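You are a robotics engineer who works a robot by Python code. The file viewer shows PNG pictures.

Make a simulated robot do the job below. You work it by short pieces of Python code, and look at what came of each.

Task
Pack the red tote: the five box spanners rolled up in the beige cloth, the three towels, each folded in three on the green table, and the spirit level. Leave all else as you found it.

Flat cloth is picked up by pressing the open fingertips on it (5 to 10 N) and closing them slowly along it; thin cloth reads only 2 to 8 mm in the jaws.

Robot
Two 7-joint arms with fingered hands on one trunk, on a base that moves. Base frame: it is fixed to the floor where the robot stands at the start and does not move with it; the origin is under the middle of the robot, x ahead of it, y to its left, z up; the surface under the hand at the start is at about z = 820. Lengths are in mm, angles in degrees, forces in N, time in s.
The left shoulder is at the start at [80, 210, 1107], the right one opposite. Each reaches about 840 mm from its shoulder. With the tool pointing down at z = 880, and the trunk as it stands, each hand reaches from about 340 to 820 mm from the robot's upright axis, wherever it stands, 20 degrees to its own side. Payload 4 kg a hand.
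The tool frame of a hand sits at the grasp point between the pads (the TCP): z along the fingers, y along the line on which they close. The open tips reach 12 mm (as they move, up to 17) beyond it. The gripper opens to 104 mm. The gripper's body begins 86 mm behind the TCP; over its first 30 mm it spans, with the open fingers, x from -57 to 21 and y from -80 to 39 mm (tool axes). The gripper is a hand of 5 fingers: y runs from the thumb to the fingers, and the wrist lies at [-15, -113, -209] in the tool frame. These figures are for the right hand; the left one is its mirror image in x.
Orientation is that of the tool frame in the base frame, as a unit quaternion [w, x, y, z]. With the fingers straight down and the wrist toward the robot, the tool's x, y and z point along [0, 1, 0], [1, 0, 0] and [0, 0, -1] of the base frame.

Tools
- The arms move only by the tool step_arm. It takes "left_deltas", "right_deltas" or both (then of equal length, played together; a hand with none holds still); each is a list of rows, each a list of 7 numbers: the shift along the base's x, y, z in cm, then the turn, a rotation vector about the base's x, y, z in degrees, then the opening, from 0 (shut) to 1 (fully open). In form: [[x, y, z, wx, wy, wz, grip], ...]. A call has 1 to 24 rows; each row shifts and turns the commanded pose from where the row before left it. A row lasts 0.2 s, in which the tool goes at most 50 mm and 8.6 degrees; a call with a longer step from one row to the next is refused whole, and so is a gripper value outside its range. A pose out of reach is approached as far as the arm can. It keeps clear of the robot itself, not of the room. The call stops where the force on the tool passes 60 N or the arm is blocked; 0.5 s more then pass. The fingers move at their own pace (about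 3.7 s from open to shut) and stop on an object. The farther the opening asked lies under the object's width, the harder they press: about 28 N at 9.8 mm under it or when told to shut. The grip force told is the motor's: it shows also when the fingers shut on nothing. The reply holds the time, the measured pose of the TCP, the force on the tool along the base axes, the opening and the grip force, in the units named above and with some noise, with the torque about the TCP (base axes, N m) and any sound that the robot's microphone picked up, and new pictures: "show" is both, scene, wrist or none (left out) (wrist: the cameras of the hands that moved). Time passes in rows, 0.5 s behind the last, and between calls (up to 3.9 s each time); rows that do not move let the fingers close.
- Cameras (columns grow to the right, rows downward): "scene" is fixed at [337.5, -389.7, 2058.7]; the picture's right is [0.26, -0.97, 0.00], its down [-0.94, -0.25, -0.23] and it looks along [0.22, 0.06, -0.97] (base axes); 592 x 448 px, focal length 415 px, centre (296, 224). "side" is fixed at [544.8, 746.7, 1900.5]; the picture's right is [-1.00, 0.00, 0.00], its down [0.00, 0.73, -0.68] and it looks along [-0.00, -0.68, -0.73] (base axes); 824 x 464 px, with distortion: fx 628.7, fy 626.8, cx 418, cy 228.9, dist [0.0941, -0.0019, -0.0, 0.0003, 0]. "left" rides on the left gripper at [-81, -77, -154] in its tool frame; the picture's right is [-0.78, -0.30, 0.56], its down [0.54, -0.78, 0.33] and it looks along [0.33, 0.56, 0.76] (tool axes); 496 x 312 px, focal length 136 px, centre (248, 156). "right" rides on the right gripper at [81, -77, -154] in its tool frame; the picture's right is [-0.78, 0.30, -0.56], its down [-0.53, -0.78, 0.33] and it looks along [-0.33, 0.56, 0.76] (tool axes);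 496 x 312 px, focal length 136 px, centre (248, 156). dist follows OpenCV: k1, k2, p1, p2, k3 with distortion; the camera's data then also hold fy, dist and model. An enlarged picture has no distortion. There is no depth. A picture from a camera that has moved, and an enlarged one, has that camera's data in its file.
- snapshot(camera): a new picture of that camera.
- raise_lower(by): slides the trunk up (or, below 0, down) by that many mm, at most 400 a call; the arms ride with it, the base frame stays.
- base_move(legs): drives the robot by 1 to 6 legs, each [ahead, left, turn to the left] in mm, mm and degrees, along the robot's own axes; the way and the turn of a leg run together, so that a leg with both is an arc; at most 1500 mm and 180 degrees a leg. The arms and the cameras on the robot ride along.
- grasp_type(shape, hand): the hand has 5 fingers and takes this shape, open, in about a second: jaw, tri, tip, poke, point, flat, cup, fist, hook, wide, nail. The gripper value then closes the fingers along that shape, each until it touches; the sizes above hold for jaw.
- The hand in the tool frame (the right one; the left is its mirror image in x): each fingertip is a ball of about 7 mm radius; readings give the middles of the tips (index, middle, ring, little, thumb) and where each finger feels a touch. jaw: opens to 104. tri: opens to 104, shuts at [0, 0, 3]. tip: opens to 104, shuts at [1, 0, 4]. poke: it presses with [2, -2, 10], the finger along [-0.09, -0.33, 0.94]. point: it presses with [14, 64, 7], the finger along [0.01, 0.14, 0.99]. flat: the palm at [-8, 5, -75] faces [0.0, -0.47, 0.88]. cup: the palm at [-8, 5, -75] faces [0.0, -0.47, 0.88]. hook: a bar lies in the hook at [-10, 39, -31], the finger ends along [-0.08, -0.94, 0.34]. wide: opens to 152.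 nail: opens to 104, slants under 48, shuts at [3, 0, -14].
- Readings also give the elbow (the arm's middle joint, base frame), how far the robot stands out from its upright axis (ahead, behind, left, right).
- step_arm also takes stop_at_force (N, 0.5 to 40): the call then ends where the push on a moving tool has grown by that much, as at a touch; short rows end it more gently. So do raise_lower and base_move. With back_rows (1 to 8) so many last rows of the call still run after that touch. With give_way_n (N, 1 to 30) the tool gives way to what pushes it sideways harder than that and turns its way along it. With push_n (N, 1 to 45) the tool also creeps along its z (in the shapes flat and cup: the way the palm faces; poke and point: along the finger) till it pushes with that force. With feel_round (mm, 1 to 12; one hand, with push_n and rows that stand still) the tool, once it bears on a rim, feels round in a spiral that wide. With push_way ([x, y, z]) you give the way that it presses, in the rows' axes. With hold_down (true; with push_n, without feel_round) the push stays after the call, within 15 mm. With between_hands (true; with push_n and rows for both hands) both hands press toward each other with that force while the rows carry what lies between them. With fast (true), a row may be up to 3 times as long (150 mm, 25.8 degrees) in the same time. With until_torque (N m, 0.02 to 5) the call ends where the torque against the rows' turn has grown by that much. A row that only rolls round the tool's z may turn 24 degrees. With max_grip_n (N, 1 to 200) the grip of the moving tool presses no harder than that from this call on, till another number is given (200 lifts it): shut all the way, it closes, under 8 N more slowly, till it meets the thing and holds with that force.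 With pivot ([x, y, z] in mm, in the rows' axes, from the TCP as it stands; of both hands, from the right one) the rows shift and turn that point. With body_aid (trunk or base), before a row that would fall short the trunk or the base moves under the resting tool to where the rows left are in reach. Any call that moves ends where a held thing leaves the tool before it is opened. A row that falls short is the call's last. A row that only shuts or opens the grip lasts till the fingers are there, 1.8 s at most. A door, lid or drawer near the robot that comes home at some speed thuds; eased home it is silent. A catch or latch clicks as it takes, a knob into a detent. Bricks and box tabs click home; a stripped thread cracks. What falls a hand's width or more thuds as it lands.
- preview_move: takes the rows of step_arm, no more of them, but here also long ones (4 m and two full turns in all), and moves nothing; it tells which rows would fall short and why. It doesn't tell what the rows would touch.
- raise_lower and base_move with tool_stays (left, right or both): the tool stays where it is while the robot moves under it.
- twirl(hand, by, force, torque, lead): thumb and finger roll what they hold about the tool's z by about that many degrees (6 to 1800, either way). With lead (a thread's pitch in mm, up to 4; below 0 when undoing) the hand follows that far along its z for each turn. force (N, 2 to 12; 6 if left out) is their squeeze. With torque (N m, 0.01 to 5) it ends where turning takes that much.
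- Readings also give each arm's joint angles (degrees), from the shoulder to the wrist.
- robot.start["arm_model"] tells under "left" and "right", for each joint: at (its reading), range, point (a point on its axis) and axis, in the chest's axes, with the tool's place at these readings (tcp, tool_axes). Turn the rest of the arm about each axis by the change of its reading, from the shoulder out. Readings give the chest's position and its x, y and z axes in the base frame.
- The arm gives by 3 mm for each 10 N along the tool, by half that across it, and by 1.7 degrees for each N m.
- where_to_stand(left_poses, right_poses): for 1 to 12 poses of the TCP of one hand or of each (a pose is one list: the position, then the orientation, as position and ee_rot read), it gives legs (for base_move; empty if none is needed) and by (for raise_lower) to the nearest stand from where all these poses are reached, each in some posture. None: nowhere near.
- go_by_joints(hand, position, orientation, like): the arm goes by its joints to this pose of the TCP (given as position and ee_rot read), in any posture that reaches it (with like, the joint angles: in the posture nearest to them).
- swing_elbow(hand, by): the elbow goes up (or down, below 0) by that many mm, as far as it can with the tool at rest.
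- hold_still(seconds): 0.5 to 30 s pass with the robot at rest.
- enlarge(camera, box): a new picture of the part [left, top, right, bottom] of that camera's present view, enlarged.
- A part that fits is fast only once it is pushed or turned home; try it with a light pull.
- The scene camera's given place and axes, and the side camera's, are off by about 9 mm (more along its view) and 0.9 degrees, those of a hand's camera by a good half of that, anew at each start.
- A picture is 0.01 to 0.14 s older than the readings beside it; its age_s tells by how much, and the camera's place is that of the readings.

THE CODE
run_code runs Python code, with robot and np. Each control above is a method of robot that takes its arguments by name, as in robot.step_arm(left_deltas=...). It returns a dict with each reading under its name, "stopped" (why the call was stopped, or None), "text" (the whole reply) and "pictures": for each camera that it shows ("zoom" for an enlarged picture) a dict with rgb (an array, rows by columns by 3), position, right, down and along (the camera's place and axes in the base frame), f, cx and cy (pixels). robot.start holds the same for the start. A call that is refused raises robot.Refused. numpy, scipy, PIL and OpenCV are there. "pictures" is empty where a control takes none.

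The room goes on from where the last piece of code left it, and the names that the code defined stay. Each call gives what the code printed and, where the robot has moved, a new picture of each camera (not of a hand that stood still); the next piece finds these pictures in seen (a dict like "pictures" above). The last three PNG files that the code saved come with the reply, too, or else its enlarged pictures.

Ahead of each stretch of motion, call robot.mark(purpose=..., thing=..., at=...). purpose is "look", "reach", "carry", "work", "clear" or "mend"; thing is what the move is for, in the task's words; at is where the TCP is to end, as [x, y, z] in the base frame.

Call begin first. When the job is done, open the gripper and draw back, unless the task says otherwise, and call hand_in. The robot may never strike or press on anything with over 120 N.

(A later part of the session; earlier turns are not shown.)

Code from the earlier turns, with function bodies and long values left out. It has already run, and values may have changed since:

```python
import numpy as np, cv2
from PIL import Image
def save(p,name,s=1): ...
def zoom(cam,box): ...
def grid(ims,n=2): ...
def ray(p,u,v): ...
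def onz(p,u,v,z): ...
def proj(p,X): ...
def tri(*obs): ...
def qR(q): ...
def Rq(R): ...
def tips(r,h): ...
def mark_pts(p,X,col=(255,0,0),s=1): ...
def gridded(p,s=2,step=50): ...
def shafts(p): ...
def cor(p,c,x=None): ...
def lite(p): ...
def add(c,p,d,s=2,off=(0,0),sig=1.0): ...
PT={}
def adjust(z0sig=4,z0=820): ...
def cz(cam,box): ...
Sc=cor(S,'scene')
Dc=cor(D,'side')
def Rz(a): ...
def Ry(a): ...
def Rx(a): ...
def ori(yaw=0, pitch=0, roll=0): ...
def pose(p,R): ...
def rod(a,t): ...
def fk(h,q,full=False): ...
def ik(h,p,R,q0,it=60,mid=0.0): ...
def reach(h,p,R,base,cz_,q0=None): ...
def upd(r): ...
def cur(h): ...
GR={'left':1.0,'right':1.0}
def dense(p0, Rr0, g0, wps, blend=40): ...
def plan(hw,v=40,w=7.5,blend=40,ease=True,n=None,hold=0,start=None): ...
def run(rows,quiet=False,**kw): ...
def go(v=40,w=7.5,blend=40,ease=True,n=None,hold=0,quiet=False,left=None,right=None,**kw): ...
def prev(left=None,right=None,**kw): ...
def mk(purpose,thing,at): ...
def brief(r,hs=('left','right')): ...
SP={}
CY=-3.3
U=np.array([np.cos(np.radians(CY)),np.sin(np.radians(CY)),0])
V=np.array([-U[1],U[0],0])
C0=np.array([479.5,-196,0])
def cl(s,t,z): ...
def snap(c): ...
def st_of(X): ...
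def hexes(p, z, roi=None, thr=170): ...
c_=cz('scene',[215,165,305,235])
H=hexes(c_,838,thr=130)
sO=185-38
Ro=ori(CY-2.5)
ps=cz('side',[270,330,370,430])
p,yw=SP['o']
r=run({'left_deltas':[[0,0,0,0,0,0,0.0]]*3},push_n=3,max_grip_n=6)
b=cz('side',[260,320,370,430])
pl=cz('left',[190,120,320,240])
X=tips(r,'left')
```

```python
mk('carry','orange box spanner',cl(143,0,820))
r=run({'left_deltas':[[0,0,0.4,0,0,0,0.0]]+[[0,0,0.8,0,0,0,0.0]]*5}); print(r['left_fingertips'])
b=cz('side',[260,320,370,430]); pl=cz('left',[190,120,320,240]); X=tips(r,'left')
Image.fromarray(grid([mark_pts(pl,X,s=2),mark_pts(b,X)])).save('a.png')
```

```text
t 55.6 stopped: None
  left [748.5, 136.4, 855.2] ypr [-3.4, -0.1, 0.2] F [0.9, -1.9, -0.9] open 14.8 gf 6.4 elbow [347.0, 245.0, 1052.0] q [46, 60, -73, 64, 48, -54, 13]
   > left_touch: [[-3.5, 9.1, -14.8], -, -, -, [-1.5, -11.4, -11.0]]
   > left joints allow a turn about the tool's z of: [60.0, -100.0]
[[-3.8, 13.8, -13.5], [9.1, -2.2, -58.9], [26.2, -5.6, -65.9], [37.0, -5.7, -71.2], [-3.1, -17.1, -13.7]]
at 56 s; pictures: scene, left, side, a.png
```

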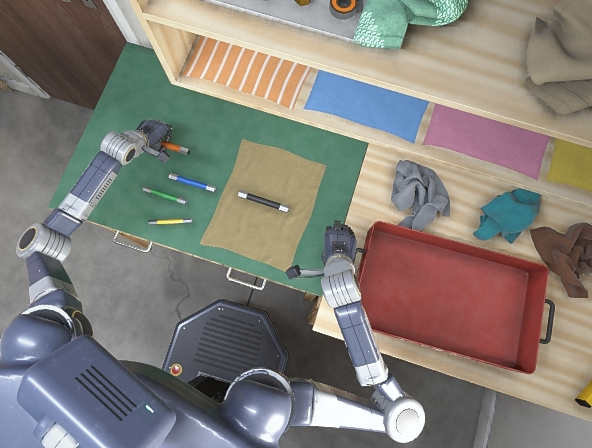

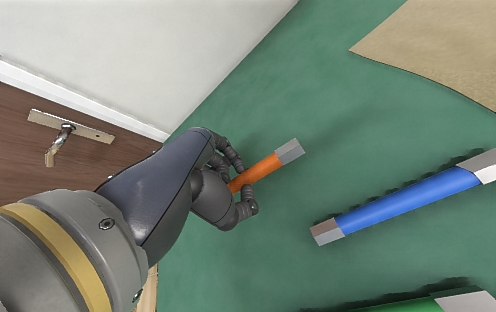

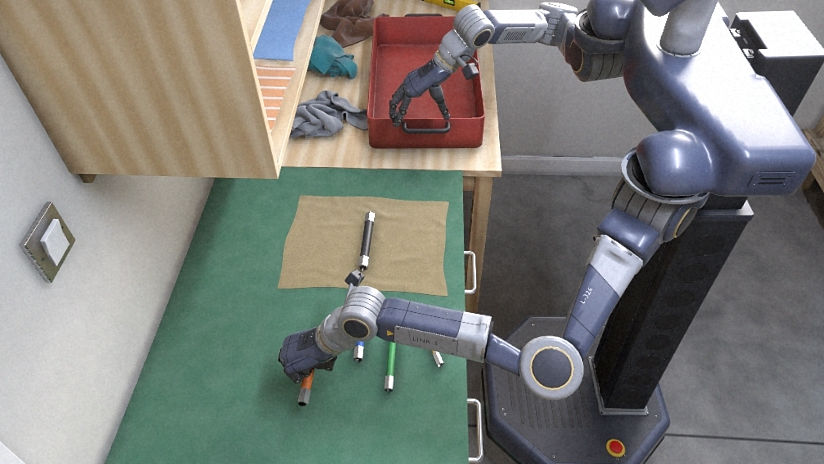

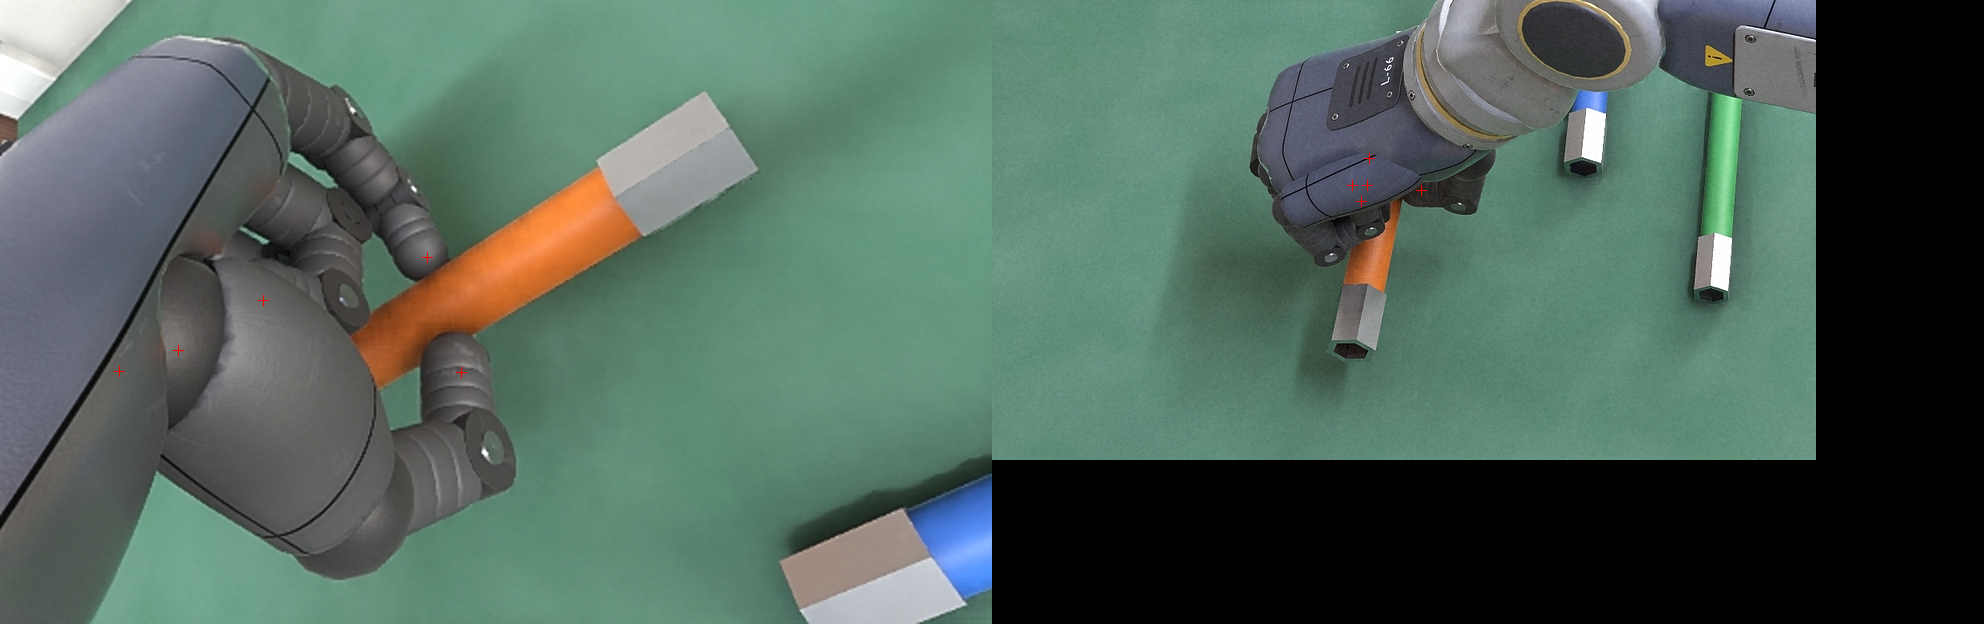

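```python
Ro=ori(CY)
p,_=cur('left')
r=go(left=[(p+[-8,-20,6],None),(cl(143,10,858),Ro),(cl(143.5,4,835),Ro)],v=22,blend=25)
if not r['stopped']:
    r=go(left=[(cl(144,4,819),Ro)],v=6)
b=cz('side',[320,200,420,290]); pl=cz('left',[190,120,320,240]); X=[cl(143.5,80,833),cl(143.5,-80,833)]
Image.fromarray(grid([mark_pts(pl,X,s=2),mark_pts(b,X)])).save('a.png')
```

```text
t 60.3 stopped: None
  left [623.0, -200.3, 835.0] ypr [-3.4, -0.4, -0.3] F [-0.8, -1.1, 0.9] open 14.3 gf 6.0 elbow [408.0, 105.0, 1017.0] q [9, 52, -79, 81, 18, -77, 67]
   > left_touch: [[-3.1, 10.9, -13.3], -, -, -, [-1.8, -9.8, -10.5]]
   > left joints allow a turn about the tool's z of: [140.0, -100.0]
t 61.3 stopped: None
  left [623.5, -200.7, 820.0] ypr [-2.9, 0.1, -0.1] F [0.2, -0.7, 0.5] open 14.3 gf 6.1 elbow [403.0, 103.0, 1011.0] q [9, 50, -80, 80, 15, -75, 68]
   > left_touch: [[-2.1, 10.5, -14.1], -, -, -, [-2.9, -10.2, -11.3]]
   > left joints allow a turn about the tool's z of: [140.0, -100.0]
at 61 s; pictures: scene, left, side, a.png
```

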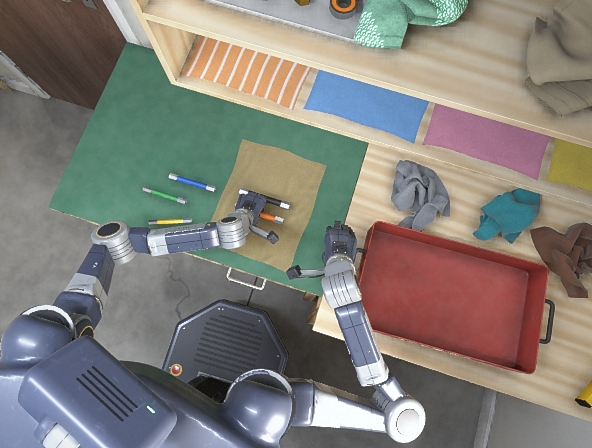

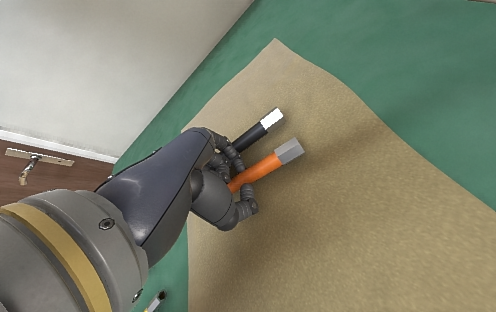

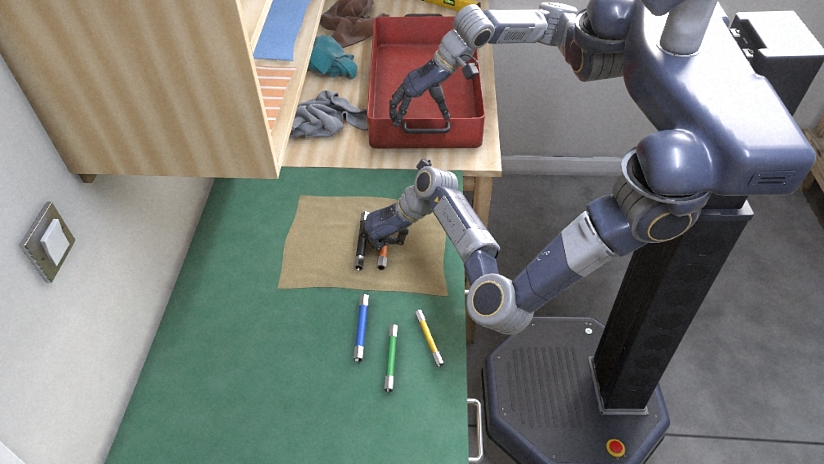

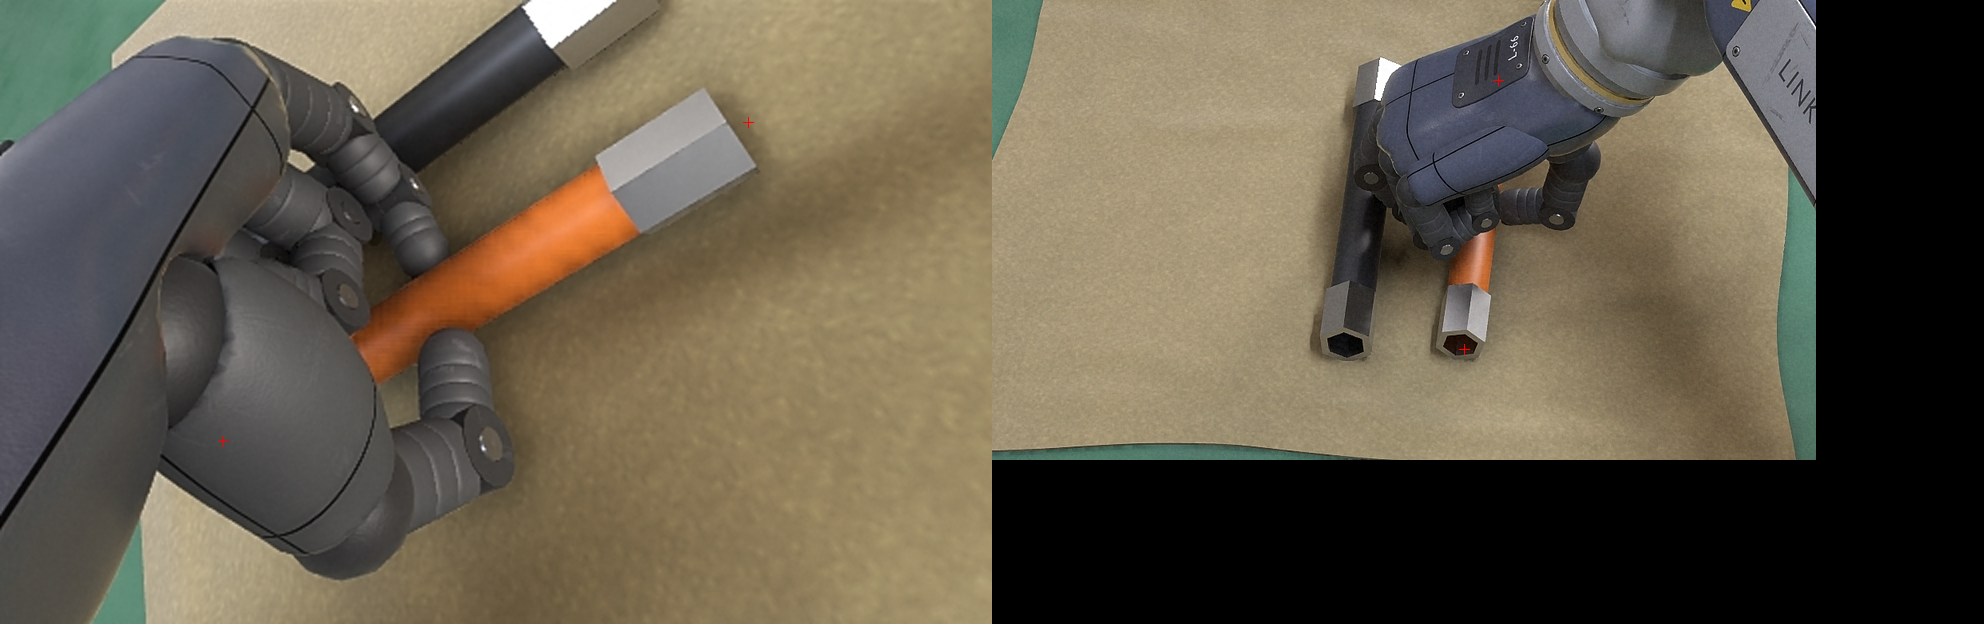

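```python
def nail_pick(name,c,yw,g,via,fmax=6):
    # c: centre of the rod; the tips' middle lies 2.5 mm along -x of the left tool
    Rr_=ori(yw); t=np.array([c[0],c[1],0])+Rz(yw)@np.array([0.5,2.5,0])
    mk('reach',name,[t[0],t[1],814])
    r=go(left=via+[([t[0],t[1]-6,868],Rr_,g),([t[0],t[1],838],Rr_,g)],v=38,blend=35,quiet=True)
    if r['stopped']: return r
    r=go(left=[([t[0],t[1],817],Rr_,g)],v=8,quiet=True)
    r=run({'left_deltas':[[0,0,0,0,0,0,g]]*5},push_n=3,quiet=True); print(r['left_position'],r.get('left_touch'))
    r=run({'left_deltas':[[0,0,0,0,0,0,0.0]]*2},push_n=3,max_grip_n=fmax); print(r['left_fingertips'])
    return r
mk('clear','orange box spanner',cl(141,4,860))
r=run({'left_deltas':[[-0.15,0,0.05,0,0,0,0.2],[-0.1,0,0.2,0,0,0,0.24],[0,0,0.6,0,0,0,0.25]]},quiet=True)
p,_=cur('left')
r=nail_pick('blue box spanner',SP['b'][0],SP['b'][1],0.26,[(p+[0,3,45],None,0.26)])
c_=cz('scene',[215,165,305,235]); pl=cz('left',[190,120,320,240])
Image.fromarray(grid([pl['rgb'],c_['rgb']])).save('a.png')
for X,ar in hexes(c_,838,thr=130): print(st_of(X),ar)
```

```text
[663.1, 27.1, 813.8] [None, [9.9, 2.8, -24.3], None, None, None]
t 70.1 stopped: None
  left [663.0, 26.7, 813.3] ypr [-1.5, 0.5, -0.2] F [-0.7, 0.4, 4.4] open 13.4 gf 6.1 elbow [308.0, 228.0, 1002.0] q [50, 48, -85, 86, 25, -60, 39]
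   > left_mean force: [-0.5, 0.51, 4.13]
   > left_touch: [[-3.9, 10.4, -13.6], -, -, -, [-2.0, -11.0, -14.0]]
   > right_mean force: [-1.47, -0.72, -0.75]
   > left joints allow a turn about the tool's z of: [130.0, -140.0]
[[-2.3, 12.1, -13.4], [9.2, -2.5, -56.2], [25.2, -5.8, -64.0], [37.2, -6.6, -69.5], [-2.6, -15.6, -14.8]]
[173.4 158.3 838. ] 224
[189.9  68.9 838. ] 1395
[191.6 -65.1 838. ] 1413
[143.3  67.  838. ] 1235
[143.7 -62.3 838. ] 1264
at 70 s; pictures: scene, left, side, a.png
```

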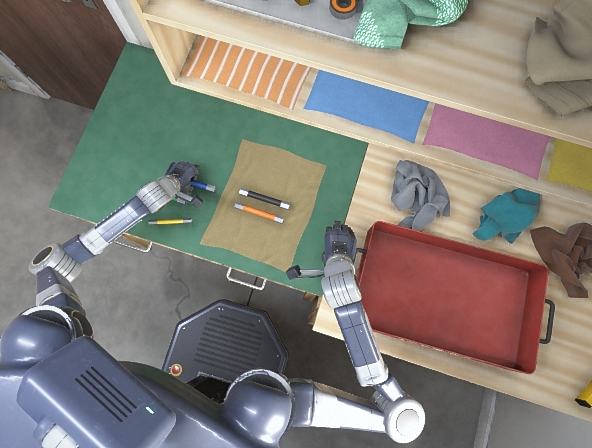

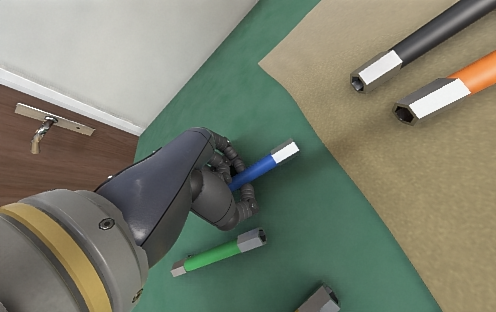

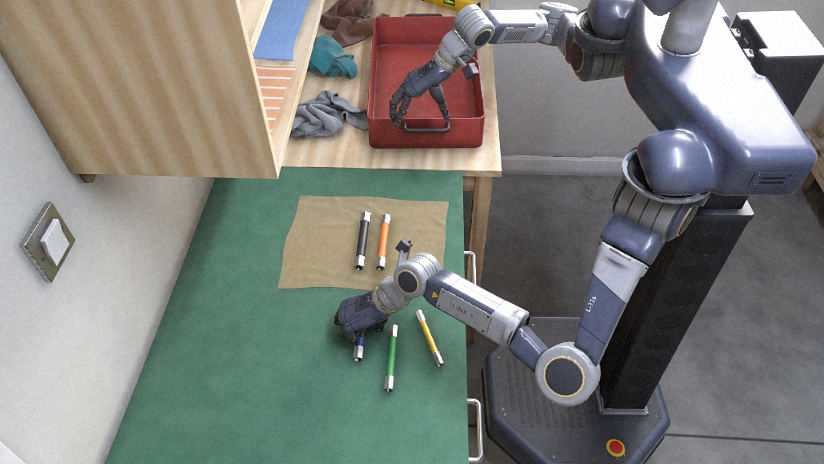

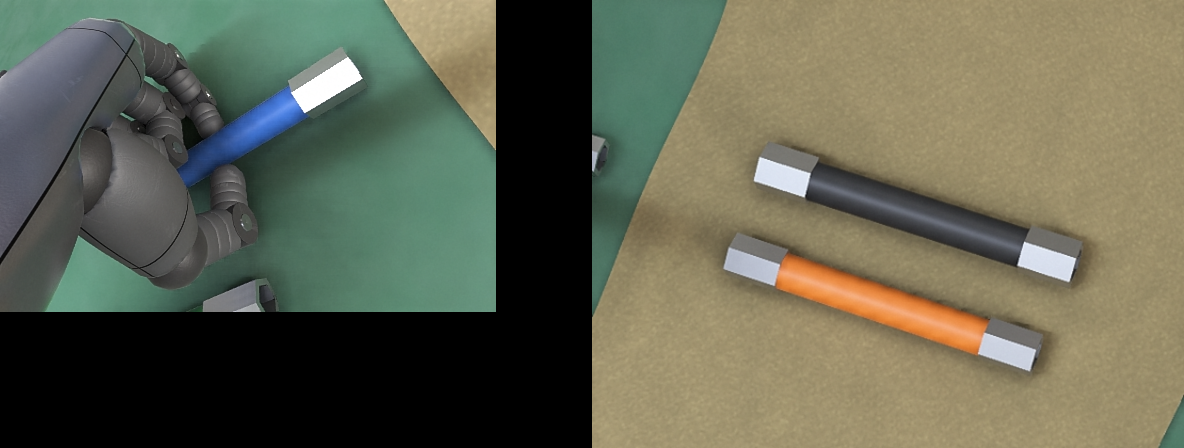

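```python
def nail_carry(name,s,z,yw=CY,t=4):
    Ro=ori(yw); mk('carry',name,cl(s,t,z))
    r=run({'left_deltas':[[0,0,0.4,0,0,0,0.0]]+[[0,0,0.8,0,0,0,0.0]]*4},quiet=True)
    if r['stopped'] or r['left_opening']<5: brief(r,['left']); return r
    p,R_=cur('left'); zc=max(864,z+16)
    r=go(left=[([p[0],p[1]-15,zc],None),(cl(s,t+15,zc),Ro),(cl(s,t,z),Ro)],v=20,w=4,blend=15)
    return r
r=nail_carry('blue box spanner',167.5,837)
b=cz('side',[320,200,420,290]); pl=cz('left',[190,100,330,240])
Image.fromarray(grid([pl['rgb'],b['rgb']])).save('a.png')
```

```text
t 75.3 stopped: None
  left [646.9, -201.9, 837.1] ypr [-3.3, 0.0, -0.2] F [0.8, -2.1, -1.5] open 13.2 gf 5.8 elbow [415.0, 97.0, 1023.0] q [7, 54, -77, 76, 19, -75, 65]
   > left_touch: [[-2.3, 8.7, -14.9], -, -, -, [-1.4, -10.4, -14.8]]
   > left joints allow a turn about the tool's z of: [120.0, -90.0]
at 75 s; pictures: scene, left, side, a.png
```

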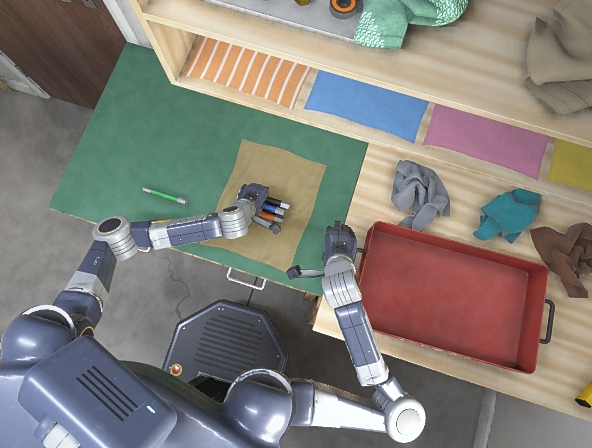

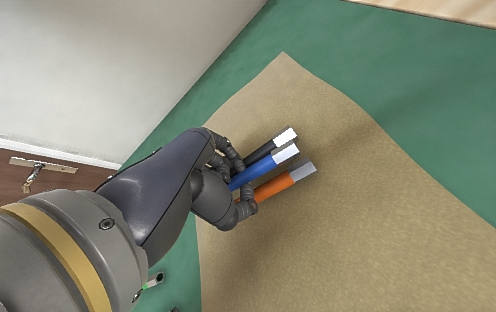

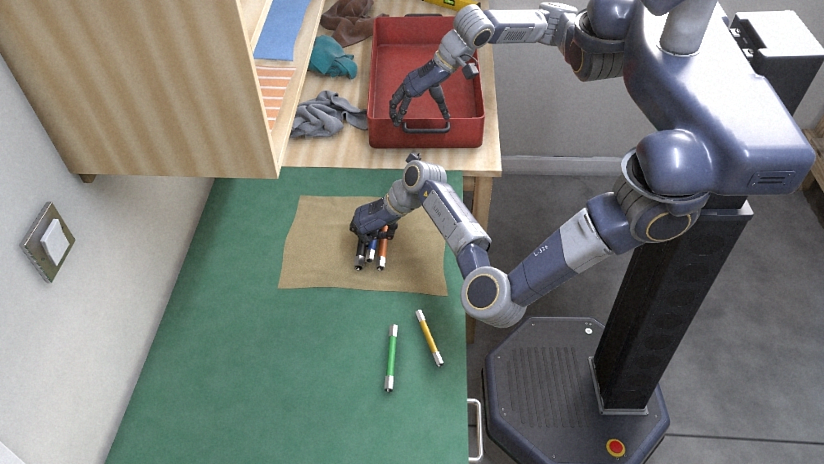

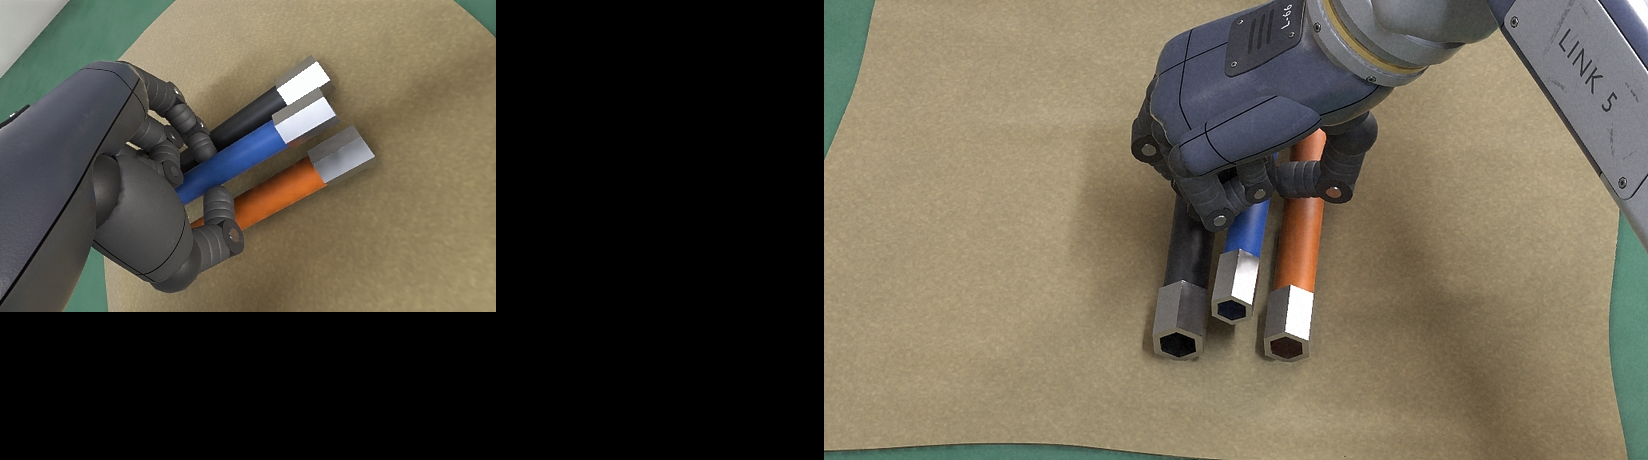

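```python
r=go(left=[(cl(167,4,834.5),ori(CY+1))],n=2,quiet=True)
mk('clear','blue box spanner',cl(167,4,870))
r=run({'left_deltas':[[0,0,0,0,0,0,0.23]]},quiet=True)
p,_=cur('left')
r=nail_pick('green box spanner',SP['g'][0],SP['g'][1],0.23,[(p+[0,3,38],None,0.23)])
c_=cz('scene',[215,165,305,235]); pl=cz('left',[190,120,320,240]); b=cz('side',[320,200,420,290])
Image.fromarray(grid([pl['rgb'],c_['rgb'],b['rgb']])).save('a.png')
for X,ar in hexes(c_,838,thr=130): print(st_of(X),ar)
```

```text
[601.2, 95.7, 813.1] [[-6.0, 15.5, -7.0], None, None, None, None]
t 84.3 stopped: None
  left [601.2, 96.0, 813.4] ypr [-2.5, -0.0, 0.0] F [1.1, -1.3, 2.9] open 12.5 gf 6.2 elbow [223.0, 258.0, 995.0] q [73, 45, -94, 98, 29, -59, 27]
   > left_mean force: [1.04, -1.15, 1.4]
   > left_touch: [[-4.5, 9.3, -13.6], -, -, -, [-2.9, -9.5, -14.8]]
   > right_mean force: [0.74, -0.98, -1.09]
   > left joints allow a turn about the tool's z of: [180.0, -90.0]
[[-2.5, 13.0, -13.5], [8.9, -2.3, -55.0], [23.7, -7.2, -61.9], [36.2, -8.1, -67.0], [-2.5, -14.8, -15.7]]
[193.7  69.5 838. ] 1388
[170.3  65.8 838. ] 1110
[194.5 -64.8 838. ] 1405
[141.8  67.  838. ] 1249
[169.9 -58.5 838. ] 1115
[141.5 -62.2 838. ] 1261
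at 84 s; pictures: scene, left, side, a.png
```

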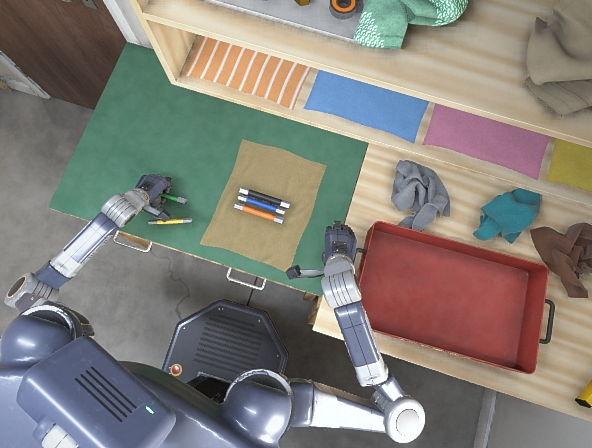

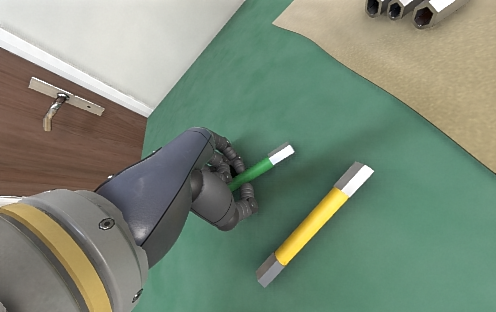

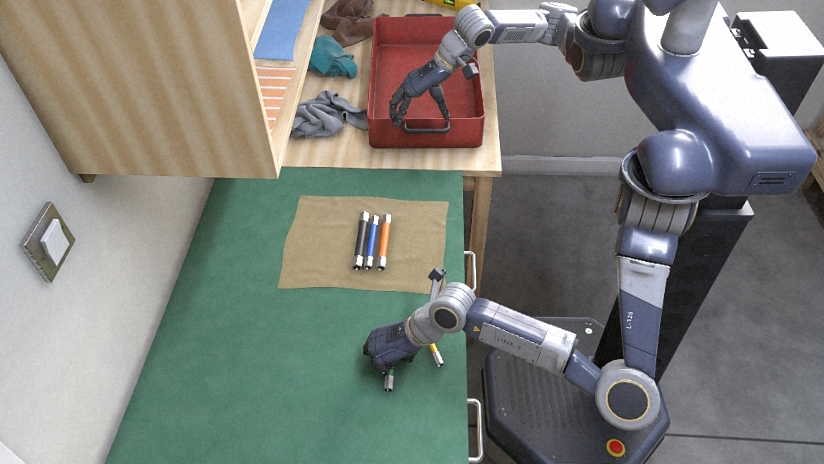

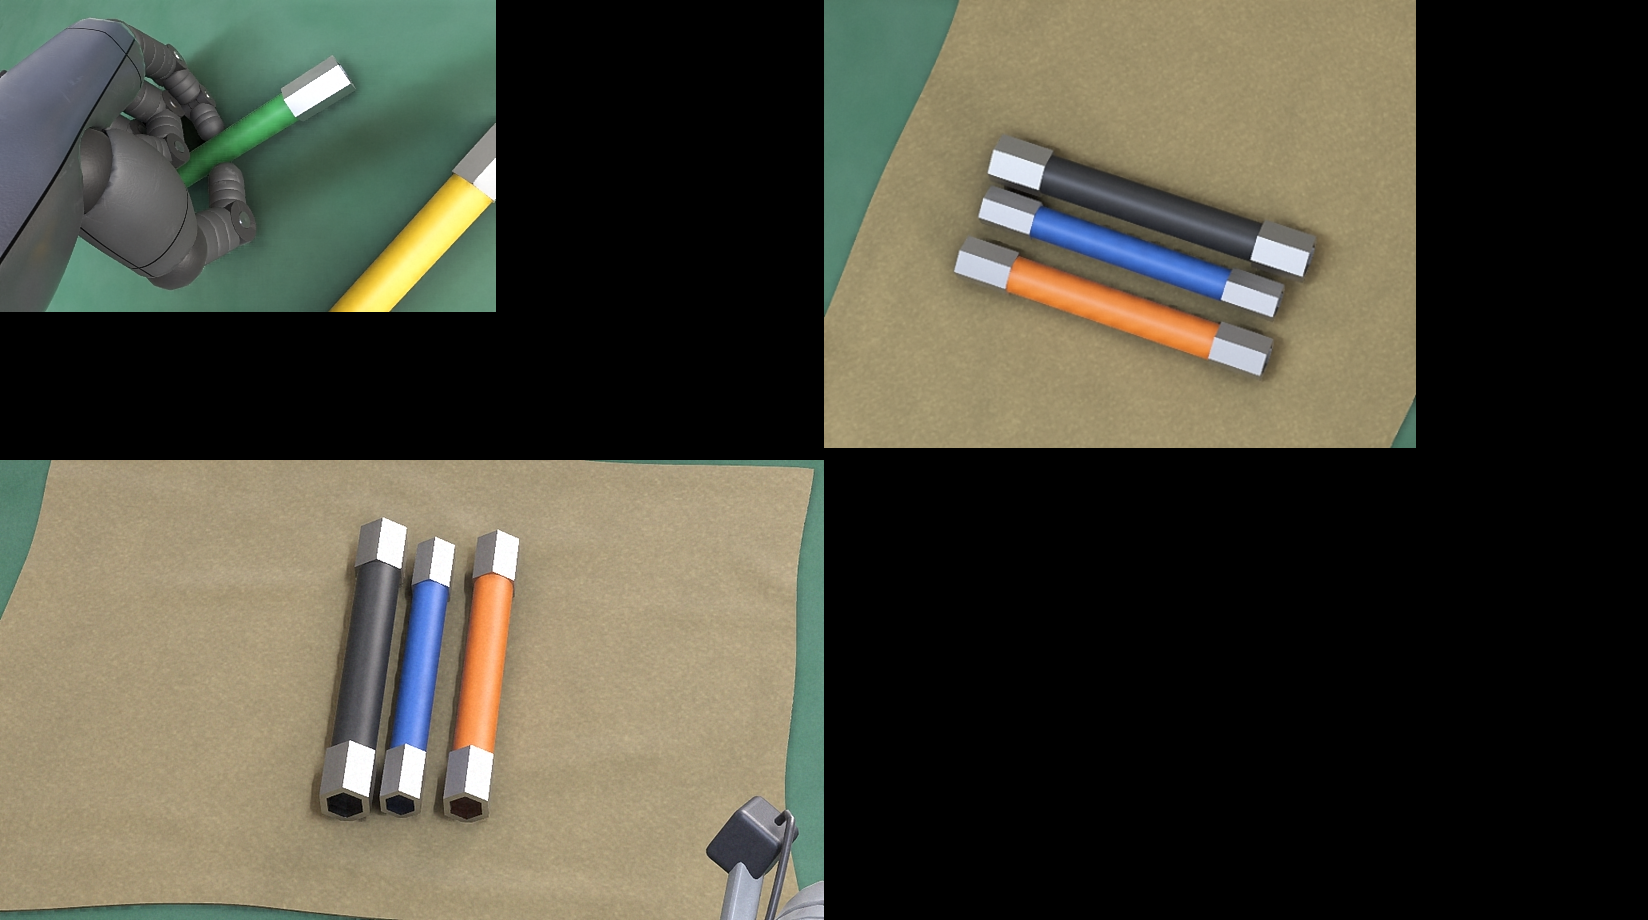

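```python
r=nail_carry('green box spanner',181.5,838)
if not r['stopped'] and r['left_opening']>8:
    mk('clear','green box spanner',cl(181,4,872))
    r=run({'left_deltas':[[0,0,0,0,0,0,0.21]]},quiet=True)
    p,_=cur('left')
    r=nail_pick('yellow box spanner',SP['y'][0],SP['y'][1],0.21,[(p+[0,3,38],None,0.21)])
c_=cz('scene',[215,165,305,235]); pl=cz('left',[190,120,320,240]); b=cz('side',[320,200,420,290])
Image.fromarray(grid([pl['rgb'],c_['rgb'],b['rgb']])).save('a.png')
for X,ar in hexes(c_,838,thr=130): print(st_of(X),ar)
```

```text
t 90.8 stopped: None
  left [661.9, -202.5, 837.8] ypr [-3.4, 0.2, 0.1] F [0.1, 0.7, 0.3] open 10.8 gf 5.7 elbow [417.0, 91.0, 1025.0] q [6, 54, -74, 73, 19, -73, 63]
   > left_touch: [[-3.7, 7.3, -14.6], -, -, -, [-3.5, -9.1, -14.0]]
   > left joints allow a turn about the tool's z of: [120.0, -80.0]
[528.0, 50.8, 813.4] [[-5.5, 13.9, -7.9], None, None, None, None]
t 99.7 stopped: None
  left [528.1, 50.9, 813.2] ypr [18.6, 0.2, 0.1] F [1.7, -2.3, 3.8] open 10.8 gf 6.1 elbow [208.0, 244.0, 979.0] q [76, 40, -111, 113, 4, -78, 64]
   > left_mean force: [1.75, -2.32, 3.84]
   > left_touch: [[-4.2, 9.0, -11.9], -, -, -, [-2.9, -7.9, -14.2]]
   > right_mean force: [0.96, -0.45, -2.06]
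   > left joints allow a turn about the tool's z of: [60.0, -50.0]
[[-2.8, 12.3, -14.2], [7.7, -3.6, -58.5], [25.5, -5.8, -64.7], [36.7, -6.2, -70.0], [-3.2, -14.7, -15.6]]
[194.3  69.8 838. ] 1290
[178.8  60.3 838. ] 1012
[162.4  65.8 838. ] 1089
[195.5 -64.9 838. ] 1392
[141.8  67.  838. ] 1257
[178.9 -54.5 838. ] 1014
[162.1 -58.5 838. ] 1104
[143.5 -61.3 838. ] 1694
at 100 s; pictures: scene, left, side, a.png
```

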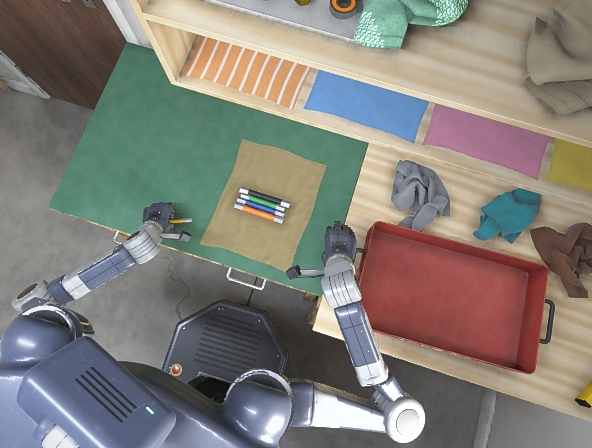

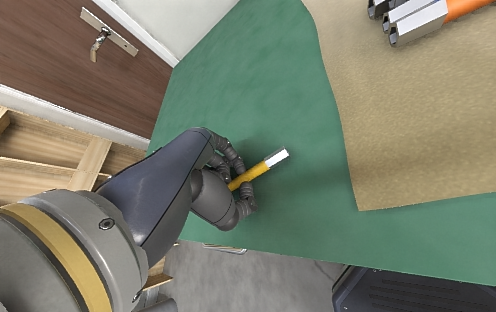

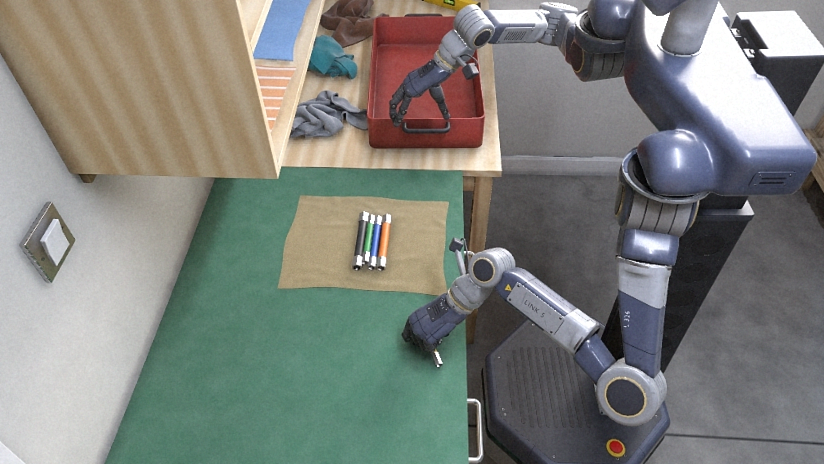

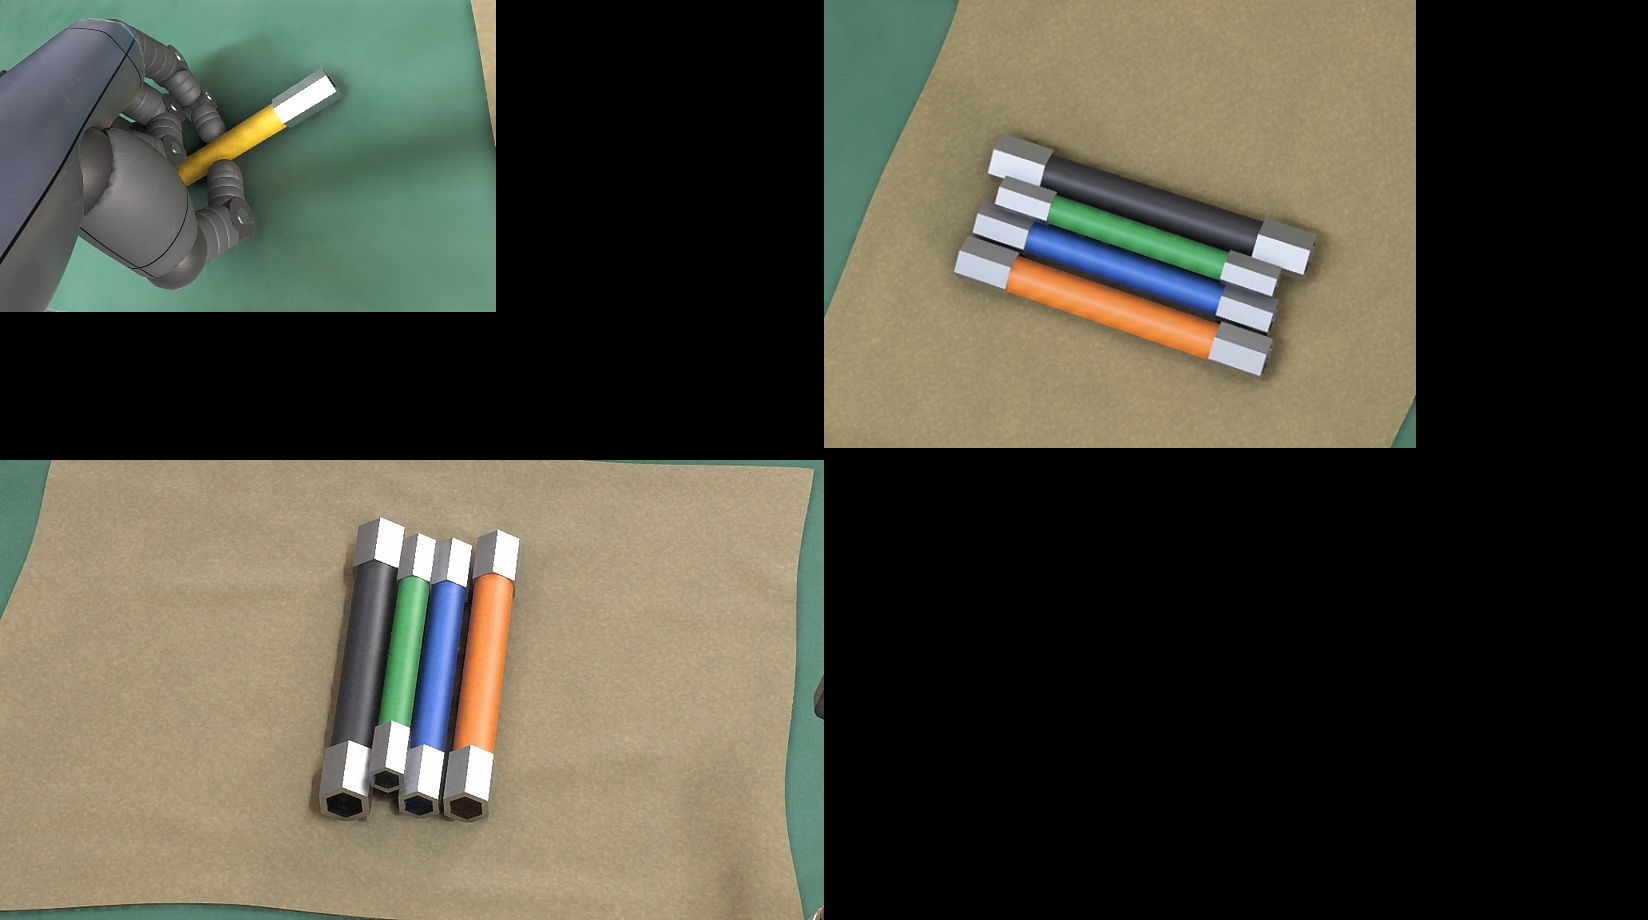

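```python
def topview(x0,x1,y0,y1,z=823,cam='scene',res=0.5,step=50,pts=None,label=True,pic=None):
    # rectified view from above: up = +x, right = -y
    if pic is None:
        base=Sc if cam=='scene' else Dc
        uv=proj(base,[[x,y,z] for x in (x0,x1) for y in (y0,y1)]); W,Hh=(592,448) if cam=='scene' else (824,464)
        box=[max(0,int(uv[:,0].min())-2),max(0,int(uv[:,1].min())-2),min(W,int(uv[:,0].max())+3),min(Hh,int(uv[:,1].max())+3)]
        p=cz(cam,box)
    else: p=pic
    xs=np.arange(x1,x0,-res); ys=np.arange(y1,y0,-res); YY,XX=np.meshgrid(ys,xs)
    uv=proj(p,np.stack([XX.ravel(),YY.ravel(),np.full(XX.size,z)],1)).astype(np.float32)-0.5
    im=cv2.remap(p['rgb'],uv[:,0].reshape(XX.shape),uv[:,1].reshape(XX.shape),cv2.INTER_CUBIC)
    raw=im.copy()
    px=lambda x,y:(int(round((y1-y)/res)),int(round((x1-x)/res)))
    if label:
        for x in np.arange(np.ceil(x0/step)*step,x1,step):
            for y in np.arange(np.ceil(y0/step)*step,y1,step): cv2.drawMarker(im,px(x,y),(255,255,0),cv2.MARKER_CROSS,7,1)
            cv2.putText(im,str(int(x)),(2,px(x,0)[1]+4),cv2.FONT_HERSHEY_SIMPLEX,0.45,(255,255,0),1)
        for y in np.arange(np.ceil(y0/step)*step,y1,step): cv2.putText(im,str(int(y)),(px(0,y)[0]-16,13),cv2.FONT_HERSHEY_SIMPLEX,0.45,(255,255,0),1)
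    for q in (pts if pts is not None else []): cv2.circle(im,px(q[0],q[1]),4,(255,0,0),1)
    TV.update(raw=raw,x1=x1,y1=y1,res=res)
    return im
TV={}
r=nail_carry('yellow box spanner',153,836)
if not r['stopped'] and r['left_opening']>7:
    mk('clear','yellow box spanner',cl(40,95,900))
    r=run({'left_deltas':[[0,0,0,0,0,0,0.2]]},quiet=True)
    p,_=cur('left')
    r=go(left=[(p+[0,0,45],None,0.3),(cl(38,100,890),ori(CY-8),0.5)],v=30)
Image.fromarray(topview(430,880,-420,0)).save('a.png')
b=cz('side',[320,200,420,290]); Image.fromarray(b['rgb']).save('b.png')
```

```text
t 104.9 stopped: None
  left [632.8, -201.2, 835.2] ypr [-3.1, 0.2, 0.0] F [-0.7, -0.3, 0.8] open 9.8 gf 6.3 elbow [404.0, 97.0, 1011.0] q [8, 50, -75, 79, 15, -77, 64]
   > left_touch: [[-3.8, 6.2, -12.5], -, -, -, [-2.2, -8.5, -12.9]]
   > left joints allow a turn about the tool's z of: [130.0, -100.0]
t 108.7 stopped: None
  left [522.6, -98.3, 890.1] ypr [-11.4, -0.0, 0.0] F [-0.2, -1.0, -0.7] open 52.1 gf 0.1 elbow [319.0, 203.0, 989.0] q [43, 44, -91, 118, 17, -87, 52]
   > left joints allow a turn about the tool's z of: [230.0, -40.0]
at 109 s; pictures: scene, left, side, a.png, b.png
```

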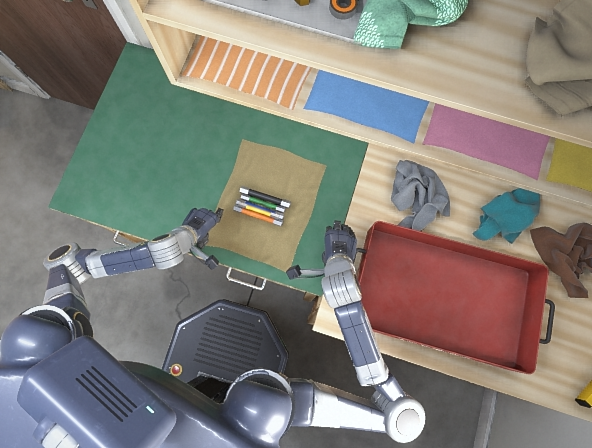

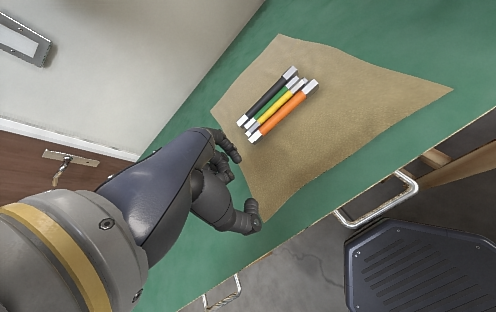

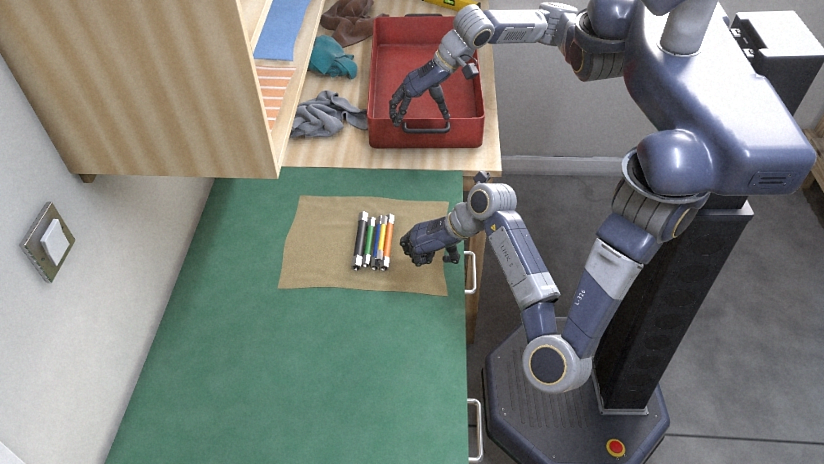

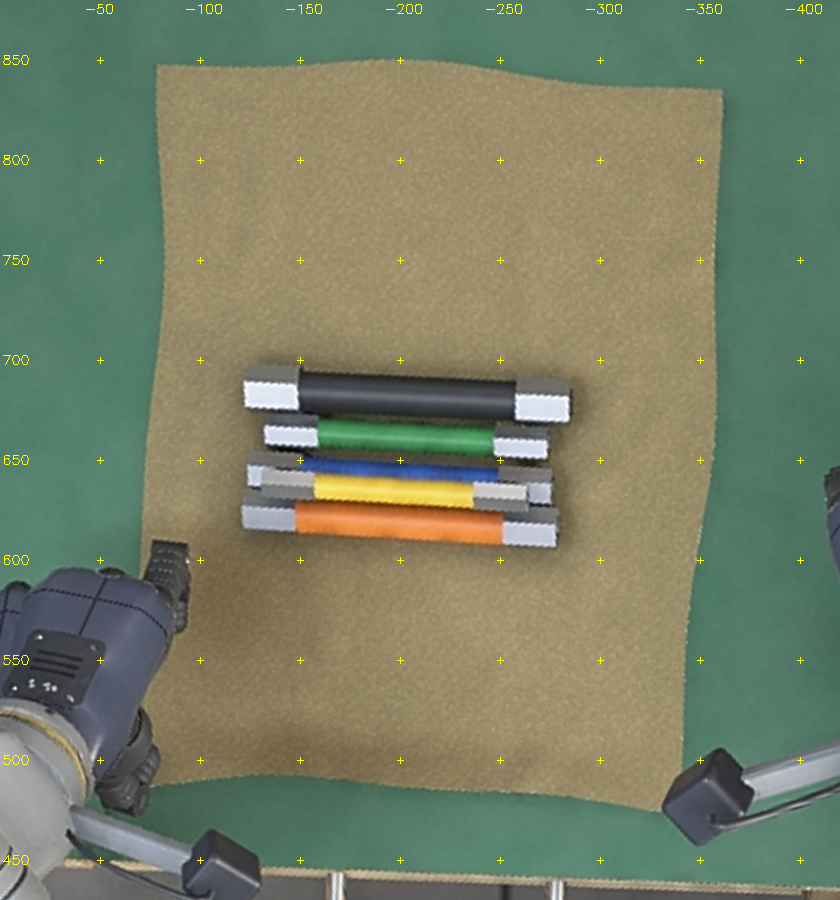

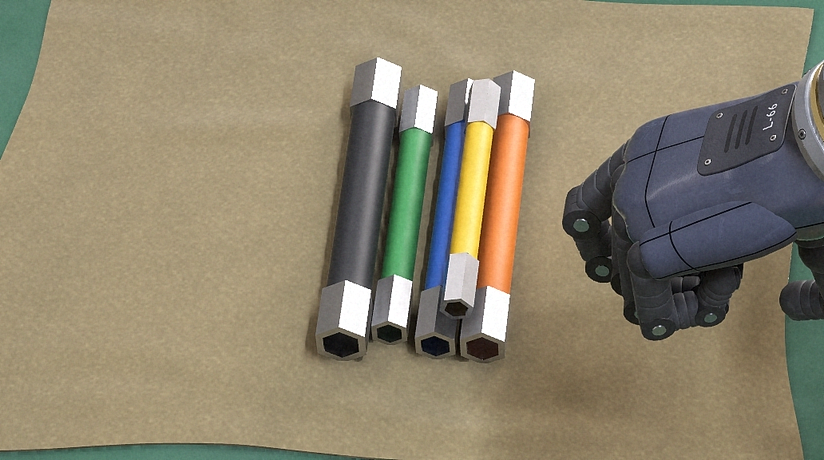

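```python
mk('reach','beige cloth',[515,-104,832])
r=upd(robot.grasp_type(shape='jaw',hand='left')); GR['left']=0.27; GR['right']=0.27
RL=ori(CY-9); RRt=ori(CY+9)
prev(left=[([520,-102,880],RL,.27),([515,-102,845],RL,.27)],right=[([520,-340,930],RRt,.27),([506,-294,845],RRt,.27)])
prev(left=[([515,-102,835],RL,.27),([600,-107,900],RL,.27),([730,-115,850],ori(CY-9,-25),.27)],right=[([506,-294,835],RRt,.27),([590,-299,900],RRt,.27),([720,-307,850],ori(CY+9,-25),.27)])
```

```text
7 rows: every row is in reach
left fingertips at the last pose, as now bent (base frame): [[570.0, -119.0, 842.0], [575.0, -103.0, 841.0], [579.0, -87.0, 845.0], [580.0, -71.0, 864.0], [457.0, -89.0, 843.0]]
right fingertips at the last pose, as now bent (base frame): [[563.0, -282.0, 842.0], [566.0, -298.0, 841.0], [567.0, -315.0, 845.0], [567.0, -330.0, 864.0], [447.0, -299.0, 843.0]]
13 rows: every row is in reach
left fingertips at the last pose, as now bent (base frame): [[779.0, -131.0, 823.0], [783.0, -114.0, 821.0], [789.0, -98.0, 825.0], [797.0, -85.0, 843.0], [677.0, -102.0, 873.0]]
right fingertips at the last pose, as now bent (base frame): [[770.0, -295.0, 823.0], [772.0, -312.0, 821.0], [776.0, -329.0, 825.0], [783.0, -343.0, 843.0], [666.0, -311.0, 873.0]]
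at 111 s; pictures: scene, left, side
```

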